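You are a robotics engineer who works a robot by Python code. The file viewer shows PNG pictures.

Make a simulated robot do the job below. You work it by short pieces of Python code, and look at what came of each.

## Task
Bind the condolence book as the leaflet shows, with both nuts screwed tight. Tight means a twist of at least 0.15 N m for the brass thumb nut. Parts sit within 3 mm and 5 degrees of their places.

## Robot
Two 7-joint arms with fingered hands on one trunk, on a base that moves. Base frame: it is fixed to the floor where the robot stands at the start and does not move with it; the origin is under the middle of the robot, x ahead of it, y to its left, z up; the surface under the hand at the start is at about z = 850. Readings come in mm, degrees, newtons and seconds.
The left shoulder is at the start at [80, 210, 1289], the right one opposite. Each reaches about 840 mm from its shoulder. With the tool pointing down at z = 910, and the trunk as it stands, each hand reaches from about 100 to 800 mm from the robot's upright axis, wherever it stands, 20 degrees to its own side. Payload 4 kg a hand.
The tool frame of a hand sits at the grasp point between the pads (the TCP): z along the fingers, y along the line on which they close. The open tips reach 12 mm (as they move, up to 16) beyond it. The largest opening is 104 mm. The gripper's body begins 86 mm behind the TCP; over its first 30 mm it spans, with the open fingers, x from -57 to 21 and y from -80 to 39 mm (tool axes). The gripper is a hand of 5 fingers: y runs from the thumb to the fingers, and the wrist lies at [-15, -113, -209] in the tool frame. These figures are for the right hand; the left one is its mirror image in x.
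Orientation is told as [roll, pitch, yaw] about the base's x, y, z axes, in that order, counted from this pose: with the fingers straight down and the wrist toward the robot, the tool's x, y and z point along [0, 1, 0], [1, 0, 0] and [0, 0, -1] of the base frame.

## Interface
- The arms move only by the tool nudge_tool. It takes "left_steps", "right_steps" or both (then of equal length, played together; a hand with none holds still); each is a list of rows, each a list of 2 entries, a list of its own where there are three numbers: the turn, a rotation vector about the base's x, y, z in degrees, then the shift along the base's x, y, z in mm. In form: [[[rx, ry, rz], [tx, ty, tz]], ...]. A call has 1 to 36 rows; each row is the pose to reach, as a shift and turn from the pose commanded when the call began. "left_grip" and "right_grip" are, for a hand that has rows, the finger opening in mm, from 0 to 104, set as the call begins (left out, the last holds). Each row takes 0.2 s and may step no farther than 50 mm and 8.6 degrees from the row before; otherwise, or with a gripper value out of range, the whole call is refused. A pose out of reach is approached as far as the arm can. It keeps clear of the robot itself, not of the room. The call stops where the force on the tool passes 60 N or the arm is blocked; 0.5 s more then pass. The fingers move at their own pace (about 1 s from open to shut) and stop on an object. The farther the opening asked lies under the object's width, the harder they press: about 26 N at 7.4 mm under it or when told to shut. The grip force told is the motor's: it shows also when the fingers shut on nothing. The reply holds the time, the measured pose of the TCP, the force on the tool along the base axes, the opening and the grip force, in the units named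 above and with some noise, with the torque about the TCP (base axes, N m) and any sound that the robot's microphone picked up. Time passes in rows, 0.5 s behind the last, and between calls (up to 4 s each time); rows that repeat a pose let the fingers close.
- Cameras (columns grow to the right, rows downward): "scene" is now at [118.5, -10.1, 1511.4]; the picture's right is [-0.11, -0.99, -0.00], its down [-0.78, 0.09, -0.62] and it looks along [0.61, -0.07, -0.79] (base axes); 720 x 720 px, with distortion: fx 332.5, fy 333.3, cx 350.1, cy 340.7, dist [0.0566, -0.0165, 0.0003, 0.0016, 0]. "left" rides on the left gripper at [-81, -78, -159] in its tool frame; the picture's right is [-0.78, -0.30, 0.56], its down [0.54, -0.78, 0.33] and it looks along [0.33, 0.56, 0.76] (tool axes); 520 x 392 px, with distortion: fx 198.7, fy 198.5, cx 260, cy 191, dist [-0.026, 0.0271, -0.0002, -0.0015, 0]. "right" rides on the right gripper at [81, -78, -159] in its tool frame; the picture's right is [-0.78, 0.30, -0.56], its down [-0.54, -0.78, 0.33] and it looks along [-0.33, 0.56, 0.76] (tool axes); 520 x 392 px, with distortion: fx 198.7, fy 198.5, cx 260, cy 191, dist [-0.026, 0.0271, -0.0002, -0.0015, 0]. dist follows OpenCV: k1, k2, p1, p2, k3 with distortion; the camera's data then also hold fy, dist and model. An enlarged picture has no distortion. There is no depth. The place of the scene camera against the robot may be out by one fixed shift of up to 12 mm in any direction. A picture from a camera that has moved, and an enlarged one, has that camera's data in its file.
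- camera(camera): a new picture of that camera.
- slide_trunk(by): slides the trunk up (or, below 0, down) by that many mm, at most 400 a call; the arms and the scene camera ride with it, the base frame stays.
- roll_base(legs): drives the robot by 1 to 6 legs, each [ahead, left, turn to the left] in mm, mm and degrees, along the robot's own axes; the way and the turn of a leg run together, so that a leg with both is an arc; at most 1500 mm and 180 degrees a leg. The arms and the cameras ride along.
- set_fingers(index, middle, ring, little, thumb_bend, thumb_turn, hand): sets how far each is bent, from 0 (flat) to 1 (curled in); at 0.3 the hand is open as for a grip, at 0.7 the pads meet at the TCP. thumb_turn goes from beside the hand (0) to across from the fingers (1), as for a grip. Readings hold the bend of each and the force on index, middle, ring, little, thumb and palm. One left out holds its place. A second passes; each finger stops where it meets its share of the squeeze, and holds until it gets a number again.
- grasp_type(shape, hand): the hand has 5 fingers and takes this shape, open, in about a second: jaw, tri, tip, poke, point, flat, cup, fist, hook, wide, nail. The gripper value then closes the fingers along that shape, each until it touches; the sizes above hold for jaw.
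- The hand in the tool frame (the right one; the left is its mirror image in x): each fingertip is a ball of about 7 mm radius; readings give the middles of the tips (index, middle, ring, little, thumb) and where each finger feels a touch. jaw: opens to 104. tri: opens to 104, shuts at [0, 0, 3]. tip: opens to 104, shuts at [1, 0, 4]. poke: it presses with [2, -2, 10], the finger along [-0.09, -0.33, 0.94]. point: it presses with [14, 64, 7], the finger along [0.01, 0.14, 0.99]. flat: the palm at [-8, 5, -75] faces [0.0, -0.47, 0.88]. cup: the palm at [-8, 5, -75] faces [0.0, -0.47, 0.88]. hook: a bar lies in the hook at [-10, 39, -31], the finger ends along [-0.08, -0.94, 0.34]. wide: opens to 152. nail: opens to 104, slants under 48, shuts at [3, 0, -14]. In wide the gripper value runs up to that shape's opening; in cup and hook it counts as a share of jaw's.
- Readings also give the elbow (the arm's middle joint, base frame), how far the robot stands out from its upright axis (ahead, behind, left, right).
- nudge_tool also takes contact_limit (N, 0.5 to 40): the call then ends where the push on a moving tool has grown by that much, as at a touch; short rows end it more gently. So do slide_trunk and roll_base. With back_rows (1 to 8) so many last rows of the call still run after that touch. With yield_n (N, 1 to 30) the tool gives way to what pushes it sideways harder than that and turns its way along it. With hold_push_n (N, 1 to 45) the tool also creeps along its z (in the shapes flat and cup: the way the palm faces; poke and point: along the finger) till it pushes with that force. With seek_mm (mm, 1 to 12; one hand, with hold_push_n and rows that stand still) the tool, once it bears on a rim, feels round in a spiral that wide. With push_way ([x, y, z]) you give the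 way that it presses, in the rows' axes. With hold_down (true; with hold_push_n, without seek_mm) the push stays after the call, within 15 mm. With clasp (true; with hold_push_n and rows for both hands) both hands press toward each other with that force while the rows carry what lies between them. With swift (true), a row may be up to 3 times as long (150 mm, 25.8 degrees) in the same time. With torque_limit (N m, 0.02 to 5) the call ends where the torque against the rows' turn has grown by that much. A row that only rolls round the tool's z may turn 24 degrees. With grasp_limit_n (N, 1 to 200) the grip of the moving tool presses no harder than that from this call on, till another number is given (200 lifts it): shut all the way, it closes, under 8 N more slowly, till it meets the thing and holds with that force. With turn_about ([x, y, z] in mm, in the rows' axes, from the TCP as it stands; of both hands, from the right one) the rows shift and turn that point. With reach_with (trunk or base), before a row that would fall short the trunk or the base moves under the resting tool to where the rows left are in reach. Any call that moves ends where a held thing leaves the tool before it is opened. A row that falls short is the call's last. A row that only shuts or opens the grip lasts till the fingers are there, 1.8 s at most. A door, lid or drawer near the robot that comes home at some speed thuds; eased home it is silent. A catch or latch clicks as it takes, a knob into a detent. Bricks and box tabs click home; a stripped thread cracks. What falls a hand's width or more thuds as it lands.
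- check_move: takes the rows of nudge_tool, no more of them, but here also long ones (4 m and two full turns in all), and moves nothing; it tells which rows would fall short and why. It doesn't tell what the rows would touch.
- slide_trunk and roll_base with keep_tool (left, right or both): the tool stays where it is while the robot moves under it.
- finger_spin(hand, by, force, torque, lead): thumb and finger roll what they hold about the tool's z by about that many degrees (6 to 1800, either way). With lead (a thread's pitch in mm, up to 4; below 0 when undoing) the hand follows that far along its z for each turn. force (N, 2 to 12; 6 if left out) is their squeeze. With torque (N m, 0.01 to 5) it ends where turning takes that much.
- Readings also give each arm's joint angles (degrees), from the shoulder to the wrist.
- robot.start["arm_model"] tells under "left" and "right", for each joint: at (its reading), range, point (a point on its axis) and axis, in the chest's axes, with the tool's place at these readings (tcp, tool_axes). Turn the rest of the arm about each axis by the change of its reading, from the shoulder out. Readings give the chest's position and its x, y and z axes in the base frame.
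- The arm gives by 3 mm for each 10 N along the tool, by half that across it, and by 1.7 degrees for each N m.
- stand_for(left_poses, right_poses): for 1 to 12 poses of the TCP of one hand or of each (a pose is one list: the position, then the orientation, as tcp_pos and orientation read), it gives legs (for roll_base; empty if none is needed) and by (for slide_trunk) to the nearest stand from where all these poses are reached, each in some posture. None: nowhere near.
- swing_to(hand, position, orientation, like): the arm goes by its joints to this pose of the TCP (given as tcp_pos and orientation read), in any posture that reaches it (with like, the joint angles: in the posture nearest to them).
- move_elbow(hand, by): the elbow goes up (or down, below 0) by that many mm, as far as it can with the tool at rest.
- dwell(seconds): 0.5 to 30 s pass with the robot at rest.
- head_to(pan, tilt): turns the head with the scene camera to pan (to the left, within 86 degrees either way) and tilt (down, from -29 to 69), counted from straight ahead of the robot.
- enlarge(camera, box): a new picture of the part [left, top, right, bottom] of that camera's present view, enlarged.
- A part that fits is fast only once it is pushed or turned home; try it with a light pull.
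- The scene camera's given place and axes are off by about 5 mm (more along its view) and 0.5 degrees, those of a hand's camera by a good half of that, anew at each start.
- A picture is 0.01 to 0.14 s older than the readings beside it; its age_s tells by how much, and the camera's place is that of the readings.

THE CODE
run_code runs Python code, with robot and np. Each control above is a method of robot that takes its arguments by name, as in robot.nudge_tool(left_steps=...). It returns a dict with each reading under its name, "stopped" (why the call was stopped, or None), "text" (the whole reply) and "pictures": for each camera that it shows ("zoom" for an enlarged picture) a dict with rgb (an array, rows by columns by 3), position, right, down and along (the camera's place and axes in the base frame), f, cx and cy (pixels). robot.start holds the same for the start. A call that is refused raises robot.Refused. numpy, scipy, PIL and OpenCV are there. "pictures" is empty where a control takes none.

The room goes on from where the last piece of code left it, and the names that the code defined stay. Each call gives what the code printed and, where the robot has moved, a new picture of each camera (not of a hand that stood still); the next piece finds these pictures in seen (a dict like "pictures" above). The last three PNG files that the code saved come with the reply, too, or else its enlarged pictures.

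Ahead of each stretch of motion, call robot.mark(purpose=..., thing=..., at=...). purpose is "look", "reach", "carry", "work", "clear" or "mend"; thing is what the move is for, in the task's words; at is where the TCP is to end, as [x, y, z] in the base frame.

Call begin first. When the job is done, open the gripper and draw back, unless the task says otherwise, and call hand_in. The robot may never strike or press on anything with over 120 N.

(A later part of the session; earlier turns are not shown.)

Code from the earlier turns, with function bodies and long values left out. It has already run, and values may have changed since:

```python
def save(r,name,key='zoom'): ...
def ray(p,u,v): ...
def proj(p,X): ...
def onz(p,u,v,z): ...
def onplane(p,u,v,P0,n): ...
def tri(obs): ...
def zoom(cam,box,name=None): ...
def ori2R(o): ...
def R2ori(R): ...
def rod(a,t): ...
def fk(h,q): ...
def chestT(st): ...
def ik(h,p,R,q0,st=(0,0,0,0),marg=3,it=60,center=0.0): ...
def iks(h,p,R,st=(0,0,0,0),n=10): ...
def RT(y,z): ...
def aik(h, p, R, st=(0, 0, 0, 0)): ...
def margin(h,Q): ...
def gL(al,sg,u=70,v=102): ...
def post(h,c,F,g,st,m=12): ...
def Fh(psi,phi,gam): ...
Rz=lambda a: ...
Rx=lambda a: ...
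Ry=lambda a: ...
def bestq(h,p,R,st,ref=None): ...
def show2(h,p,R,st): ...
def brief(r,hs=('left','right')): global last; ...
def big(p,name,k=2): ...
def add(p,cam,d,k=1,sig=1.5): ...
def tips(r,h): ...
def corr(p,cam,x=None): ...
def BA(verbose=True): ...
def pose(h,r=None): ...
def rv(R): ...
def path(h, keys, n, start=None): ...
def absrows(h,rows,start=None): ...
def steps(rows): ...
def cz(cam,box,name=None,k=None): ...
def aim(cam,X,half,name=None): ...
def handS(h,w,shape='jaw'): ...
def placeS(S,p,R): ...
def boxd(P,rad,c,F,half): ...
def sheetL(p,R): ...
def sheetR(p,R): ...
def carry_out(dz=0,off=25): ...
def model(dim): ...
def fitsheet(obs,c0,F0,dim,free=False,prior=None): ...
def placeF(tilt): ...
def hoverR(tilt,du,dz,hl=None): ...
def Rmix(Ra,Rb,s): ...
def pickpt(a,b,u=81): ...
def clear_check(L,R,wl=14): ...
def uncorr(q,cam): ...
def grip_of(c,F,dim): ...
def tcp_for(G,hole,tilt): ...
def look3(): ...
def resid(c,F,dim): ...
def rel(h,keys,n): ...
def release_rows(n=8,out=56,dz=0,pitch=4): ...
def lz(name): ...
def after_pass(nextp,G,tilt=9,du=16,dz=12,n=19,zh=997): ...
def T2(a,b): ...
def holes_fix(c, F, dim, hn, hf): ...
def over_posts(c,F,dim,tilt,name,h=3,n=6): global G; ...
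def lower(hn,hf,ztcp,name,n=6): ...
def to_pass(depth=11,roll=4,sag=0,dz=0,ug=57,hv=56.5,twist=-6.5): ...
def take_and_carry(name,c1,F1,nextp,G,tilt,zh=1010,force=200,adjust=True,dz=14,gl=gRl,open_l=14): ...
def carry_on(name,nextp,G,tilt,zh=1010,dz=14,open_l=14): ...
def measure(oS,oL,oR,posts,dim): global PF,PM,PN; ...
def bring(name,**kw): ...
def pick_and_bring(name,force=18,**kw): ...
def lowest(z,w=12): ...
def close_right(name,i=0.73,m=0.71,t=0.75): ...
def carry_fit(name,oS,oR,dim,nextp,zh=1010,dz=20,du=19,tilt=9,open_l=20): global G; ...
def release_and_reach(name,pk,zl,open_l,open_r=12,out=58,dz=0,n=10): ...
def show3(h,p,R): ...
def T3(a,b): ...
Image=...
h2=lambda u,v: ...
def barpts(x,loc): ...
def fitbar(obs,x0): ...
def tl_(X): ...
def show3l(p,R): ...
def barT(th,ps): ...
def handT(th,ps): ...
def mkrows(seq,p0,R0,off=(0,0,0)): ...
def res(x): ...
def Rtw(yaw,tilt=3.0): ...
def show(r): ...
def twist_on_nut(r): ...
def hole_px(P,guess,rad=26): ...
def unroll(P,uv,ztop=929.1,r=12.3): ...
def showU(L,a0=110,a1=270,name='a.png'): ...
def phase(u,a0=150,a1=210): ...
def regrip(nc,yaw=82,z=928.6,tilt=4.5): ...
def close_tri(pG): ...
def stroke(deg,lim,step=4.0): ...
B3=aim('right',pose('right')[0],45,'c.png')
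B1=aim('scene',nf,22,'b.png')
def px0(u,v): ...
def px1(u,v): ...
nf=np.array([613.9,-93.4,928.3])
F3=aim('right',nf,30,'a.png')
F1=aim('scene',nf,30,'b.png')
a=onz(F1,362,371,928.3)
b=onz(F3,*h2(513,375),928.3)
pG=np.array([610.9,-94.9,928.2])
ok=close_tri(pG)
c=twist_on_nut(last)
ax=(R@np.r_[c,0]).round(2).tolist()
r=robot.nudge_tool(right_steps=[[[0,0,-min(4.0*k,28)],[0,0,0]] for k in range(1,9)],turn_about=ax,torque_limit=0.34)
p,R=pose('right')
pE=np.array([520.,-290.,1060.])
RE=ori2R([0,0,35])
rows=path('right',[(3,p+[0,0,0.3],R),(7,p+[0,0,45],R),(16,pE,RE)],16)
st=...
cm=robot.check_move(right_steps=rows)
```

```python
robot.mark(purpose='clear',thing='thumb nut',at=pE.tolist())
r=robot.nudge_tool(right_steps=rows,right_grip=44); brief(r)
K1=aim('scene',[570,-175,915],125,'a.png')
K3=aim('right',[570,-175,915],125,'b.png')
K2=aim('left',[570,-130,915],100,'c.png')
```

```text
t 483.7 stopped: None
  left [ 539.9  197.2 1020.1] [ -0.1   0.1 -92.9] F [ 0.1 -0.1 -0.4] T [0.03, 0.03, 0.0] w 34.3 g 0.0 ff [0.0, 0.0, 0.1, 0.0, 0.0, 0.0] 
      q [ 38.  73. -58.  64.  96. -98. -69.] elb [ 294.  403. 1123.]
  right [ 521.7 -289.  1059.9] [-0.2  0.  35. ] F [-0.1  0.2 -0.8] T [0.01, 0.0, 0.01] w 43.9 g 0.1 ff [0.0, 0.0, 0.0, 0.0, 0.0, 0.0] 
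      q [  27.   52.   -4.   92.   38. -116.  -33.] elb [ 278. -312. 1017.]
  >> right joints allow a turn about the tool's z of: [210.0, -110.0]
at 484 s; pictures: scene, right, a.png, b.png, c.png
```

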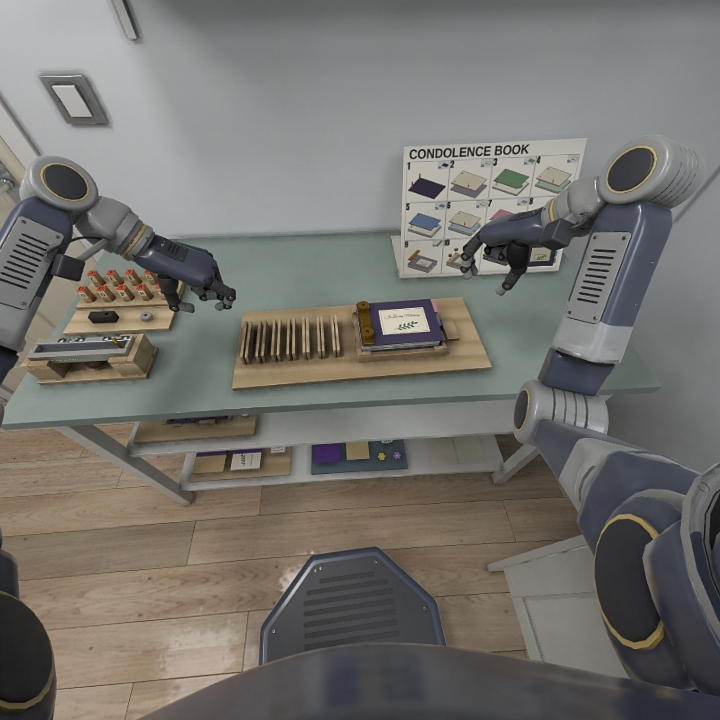

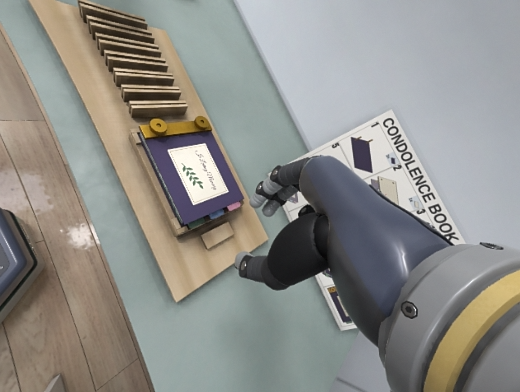

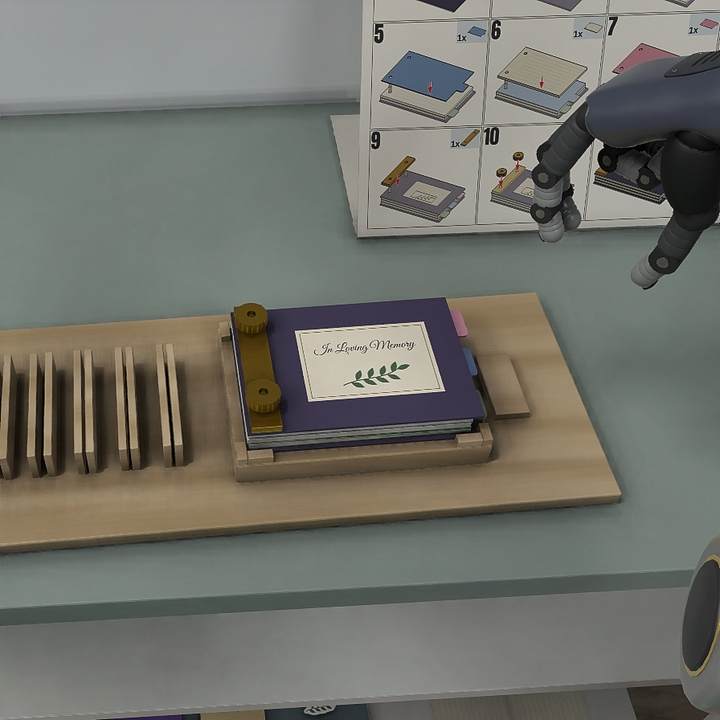

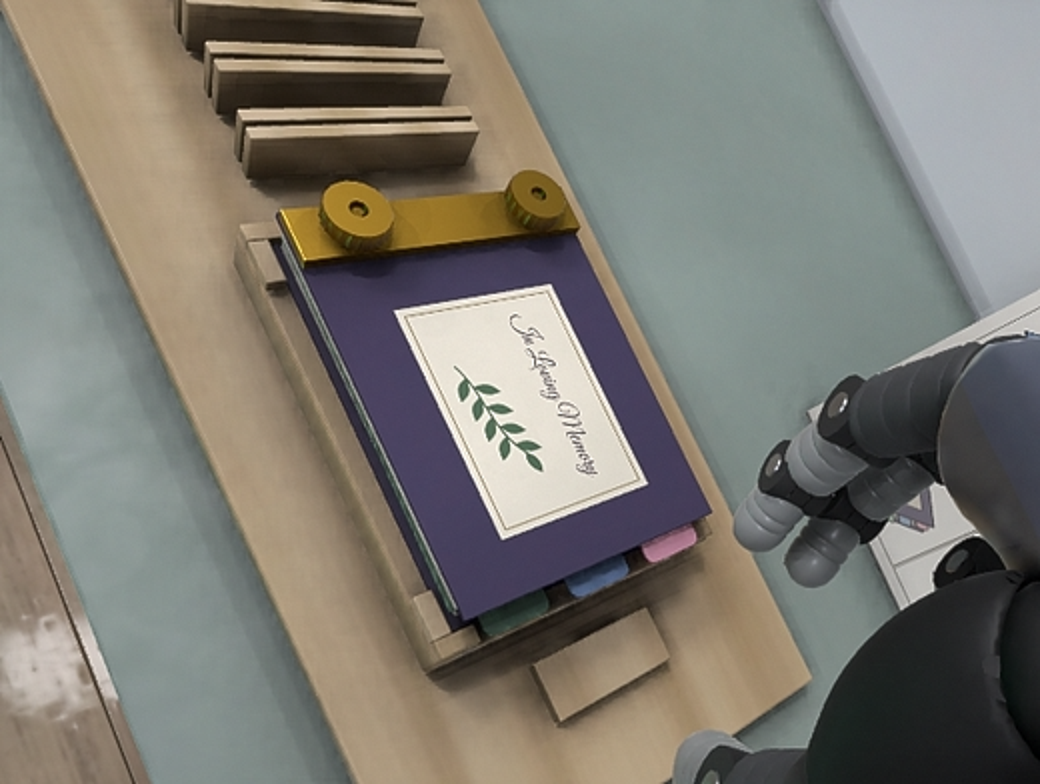

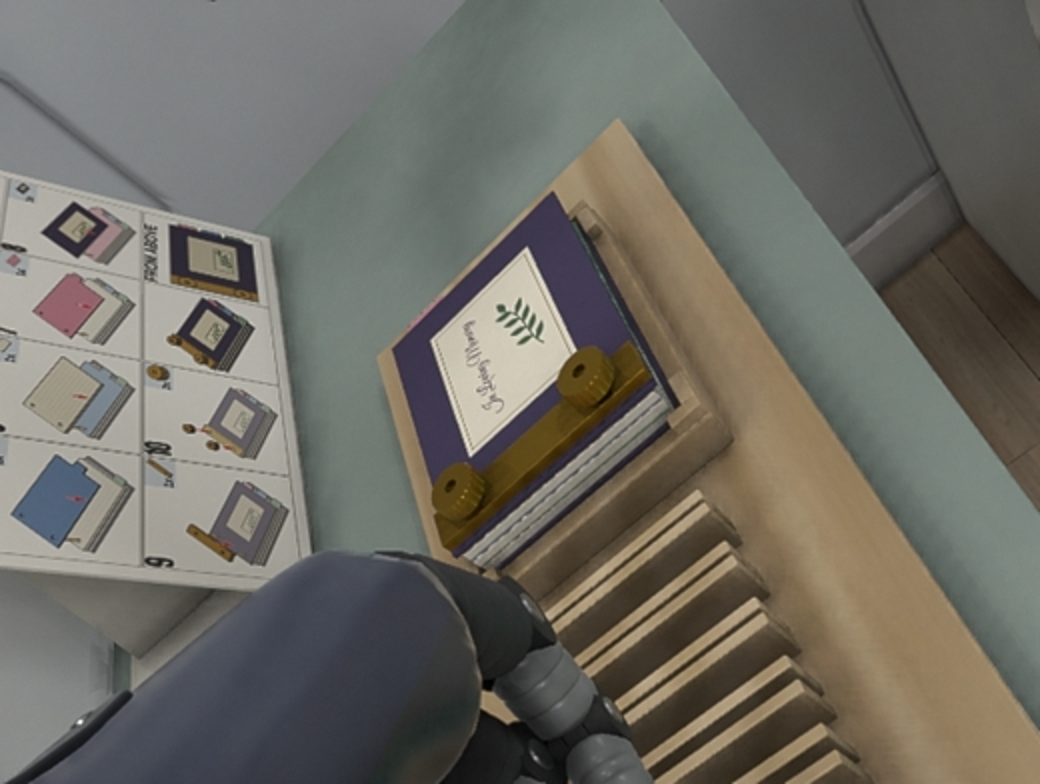

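```python
L1=aim('scene',[550,-165,910],95,'a.png')
L2=aim('left',[560,-90,910],60,'b.png')
L3=robot.enlarge(camera='left',box=[70,30,200,160])['pictures']['zoom']
Lf=robot.camera(camera='left')['pictures']['left']
X=onz(K2,*h2(205,300),900); print(X)
uv=proj(Lf,(np.array(K2['position'])+400*ray(K2,*h2(210,295))[1]/np.linalg.norm(ray(K2,*h2(210,295))[1]))[None])[0]; print(uv)
L3=robot.enlarge(camera='left',box=[int(uv[0]-28),int(uv[1]-21),int(uv[0]+28),int(uv[1]+21)])['pictures']['zoom']
Image.fromarray(L3['rgb']).resize((1040,784),Image.BICUBIC).save('c.png')
```

```text
[ 779.5 -527.7  900. ]
[167.9 105.7]
at 484 s; pictures: a.png, b.png, c.png
```

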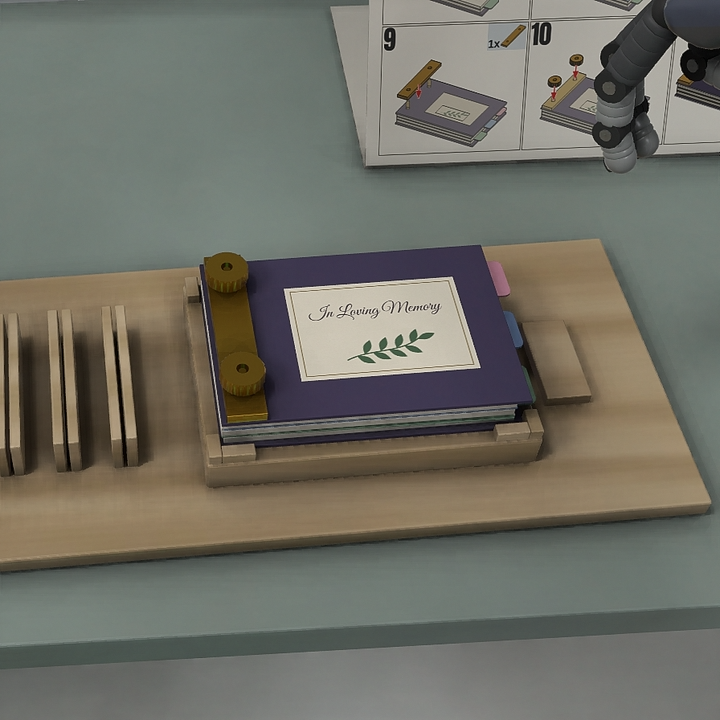

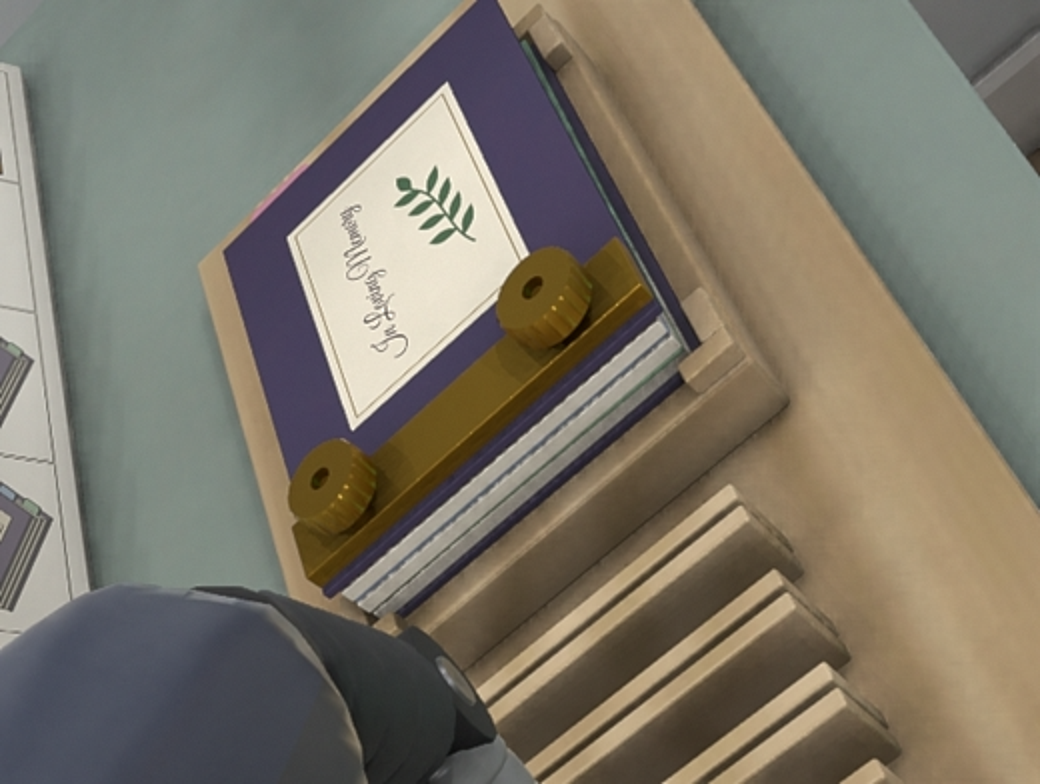

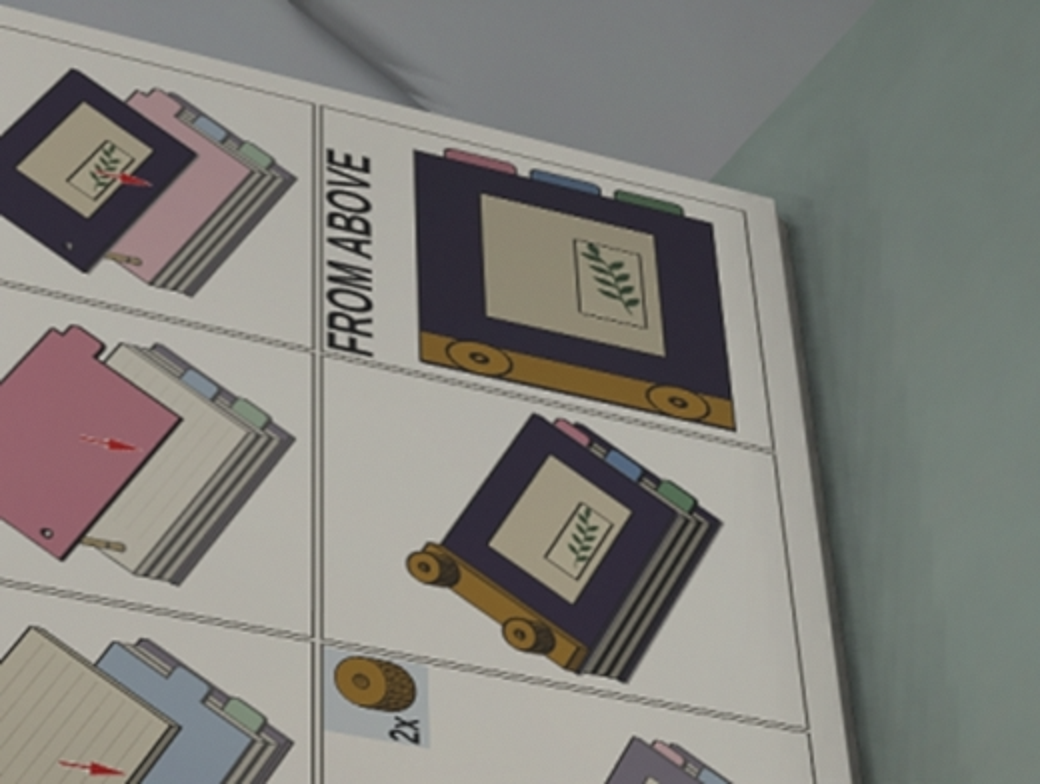

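```python
M1=aim('scene',[522,-100,905],30,'a.png')
M2=aim('scene',[517,-225,905],30,'b.png')
print('cover corners',[onz(L1,*q,912).round(1) for q in [(200,265),(481,245),(533,401),(221,424)]])
print('frame corners',[onz(L1,*q,896).round(1) for q in [(207,460),(543,435)]])
```

```text
cover corners [array([633.4, -81.4, 912. ]), array([ 630.8, -251.8,  912. ]), array([ 510.6, -248.8,  912. ]), array([514.2, -77.9, 912. ])]
frame corners [array([502.8, -69.2, 896. ]), array([ 498.7, -254.6,  896. ])]
at 484 s; pictures: a.png, b.png
```

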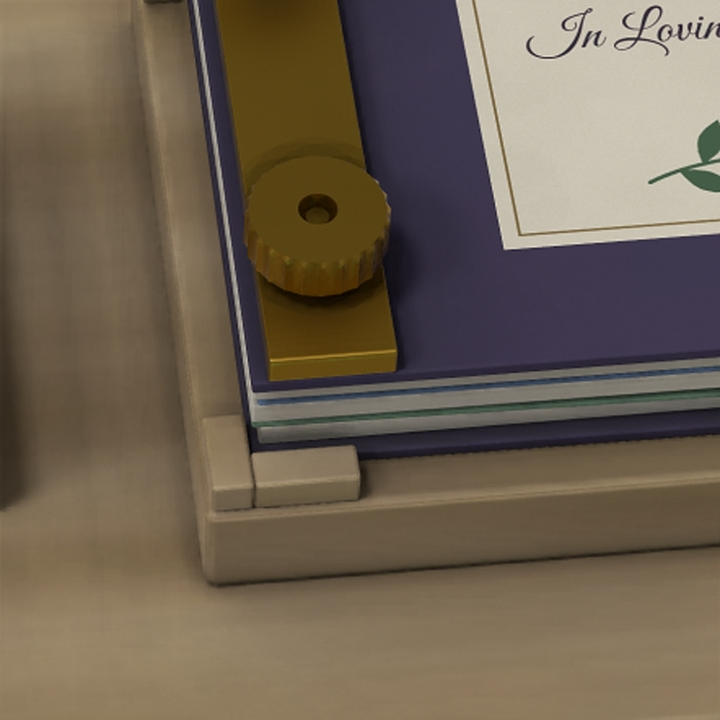

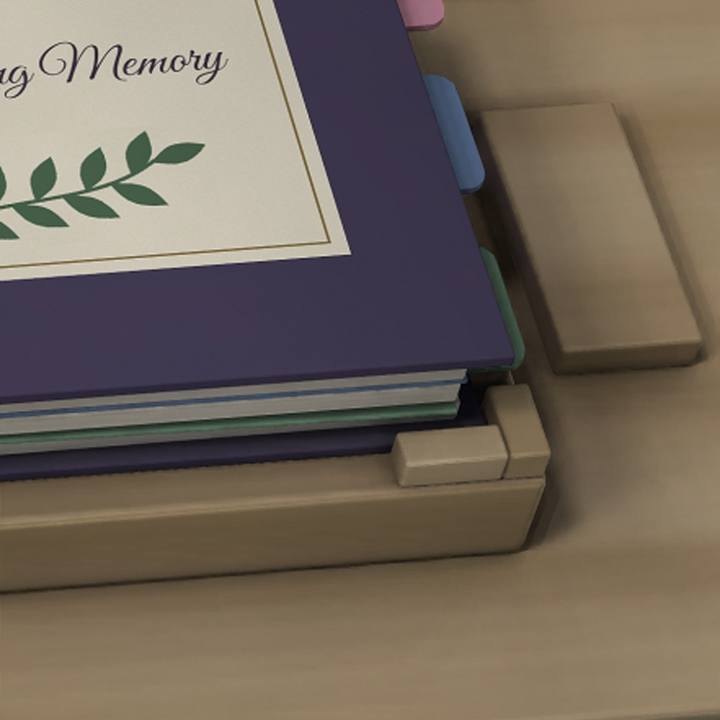

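Request:
hand_in()

```text
Handed in.
```

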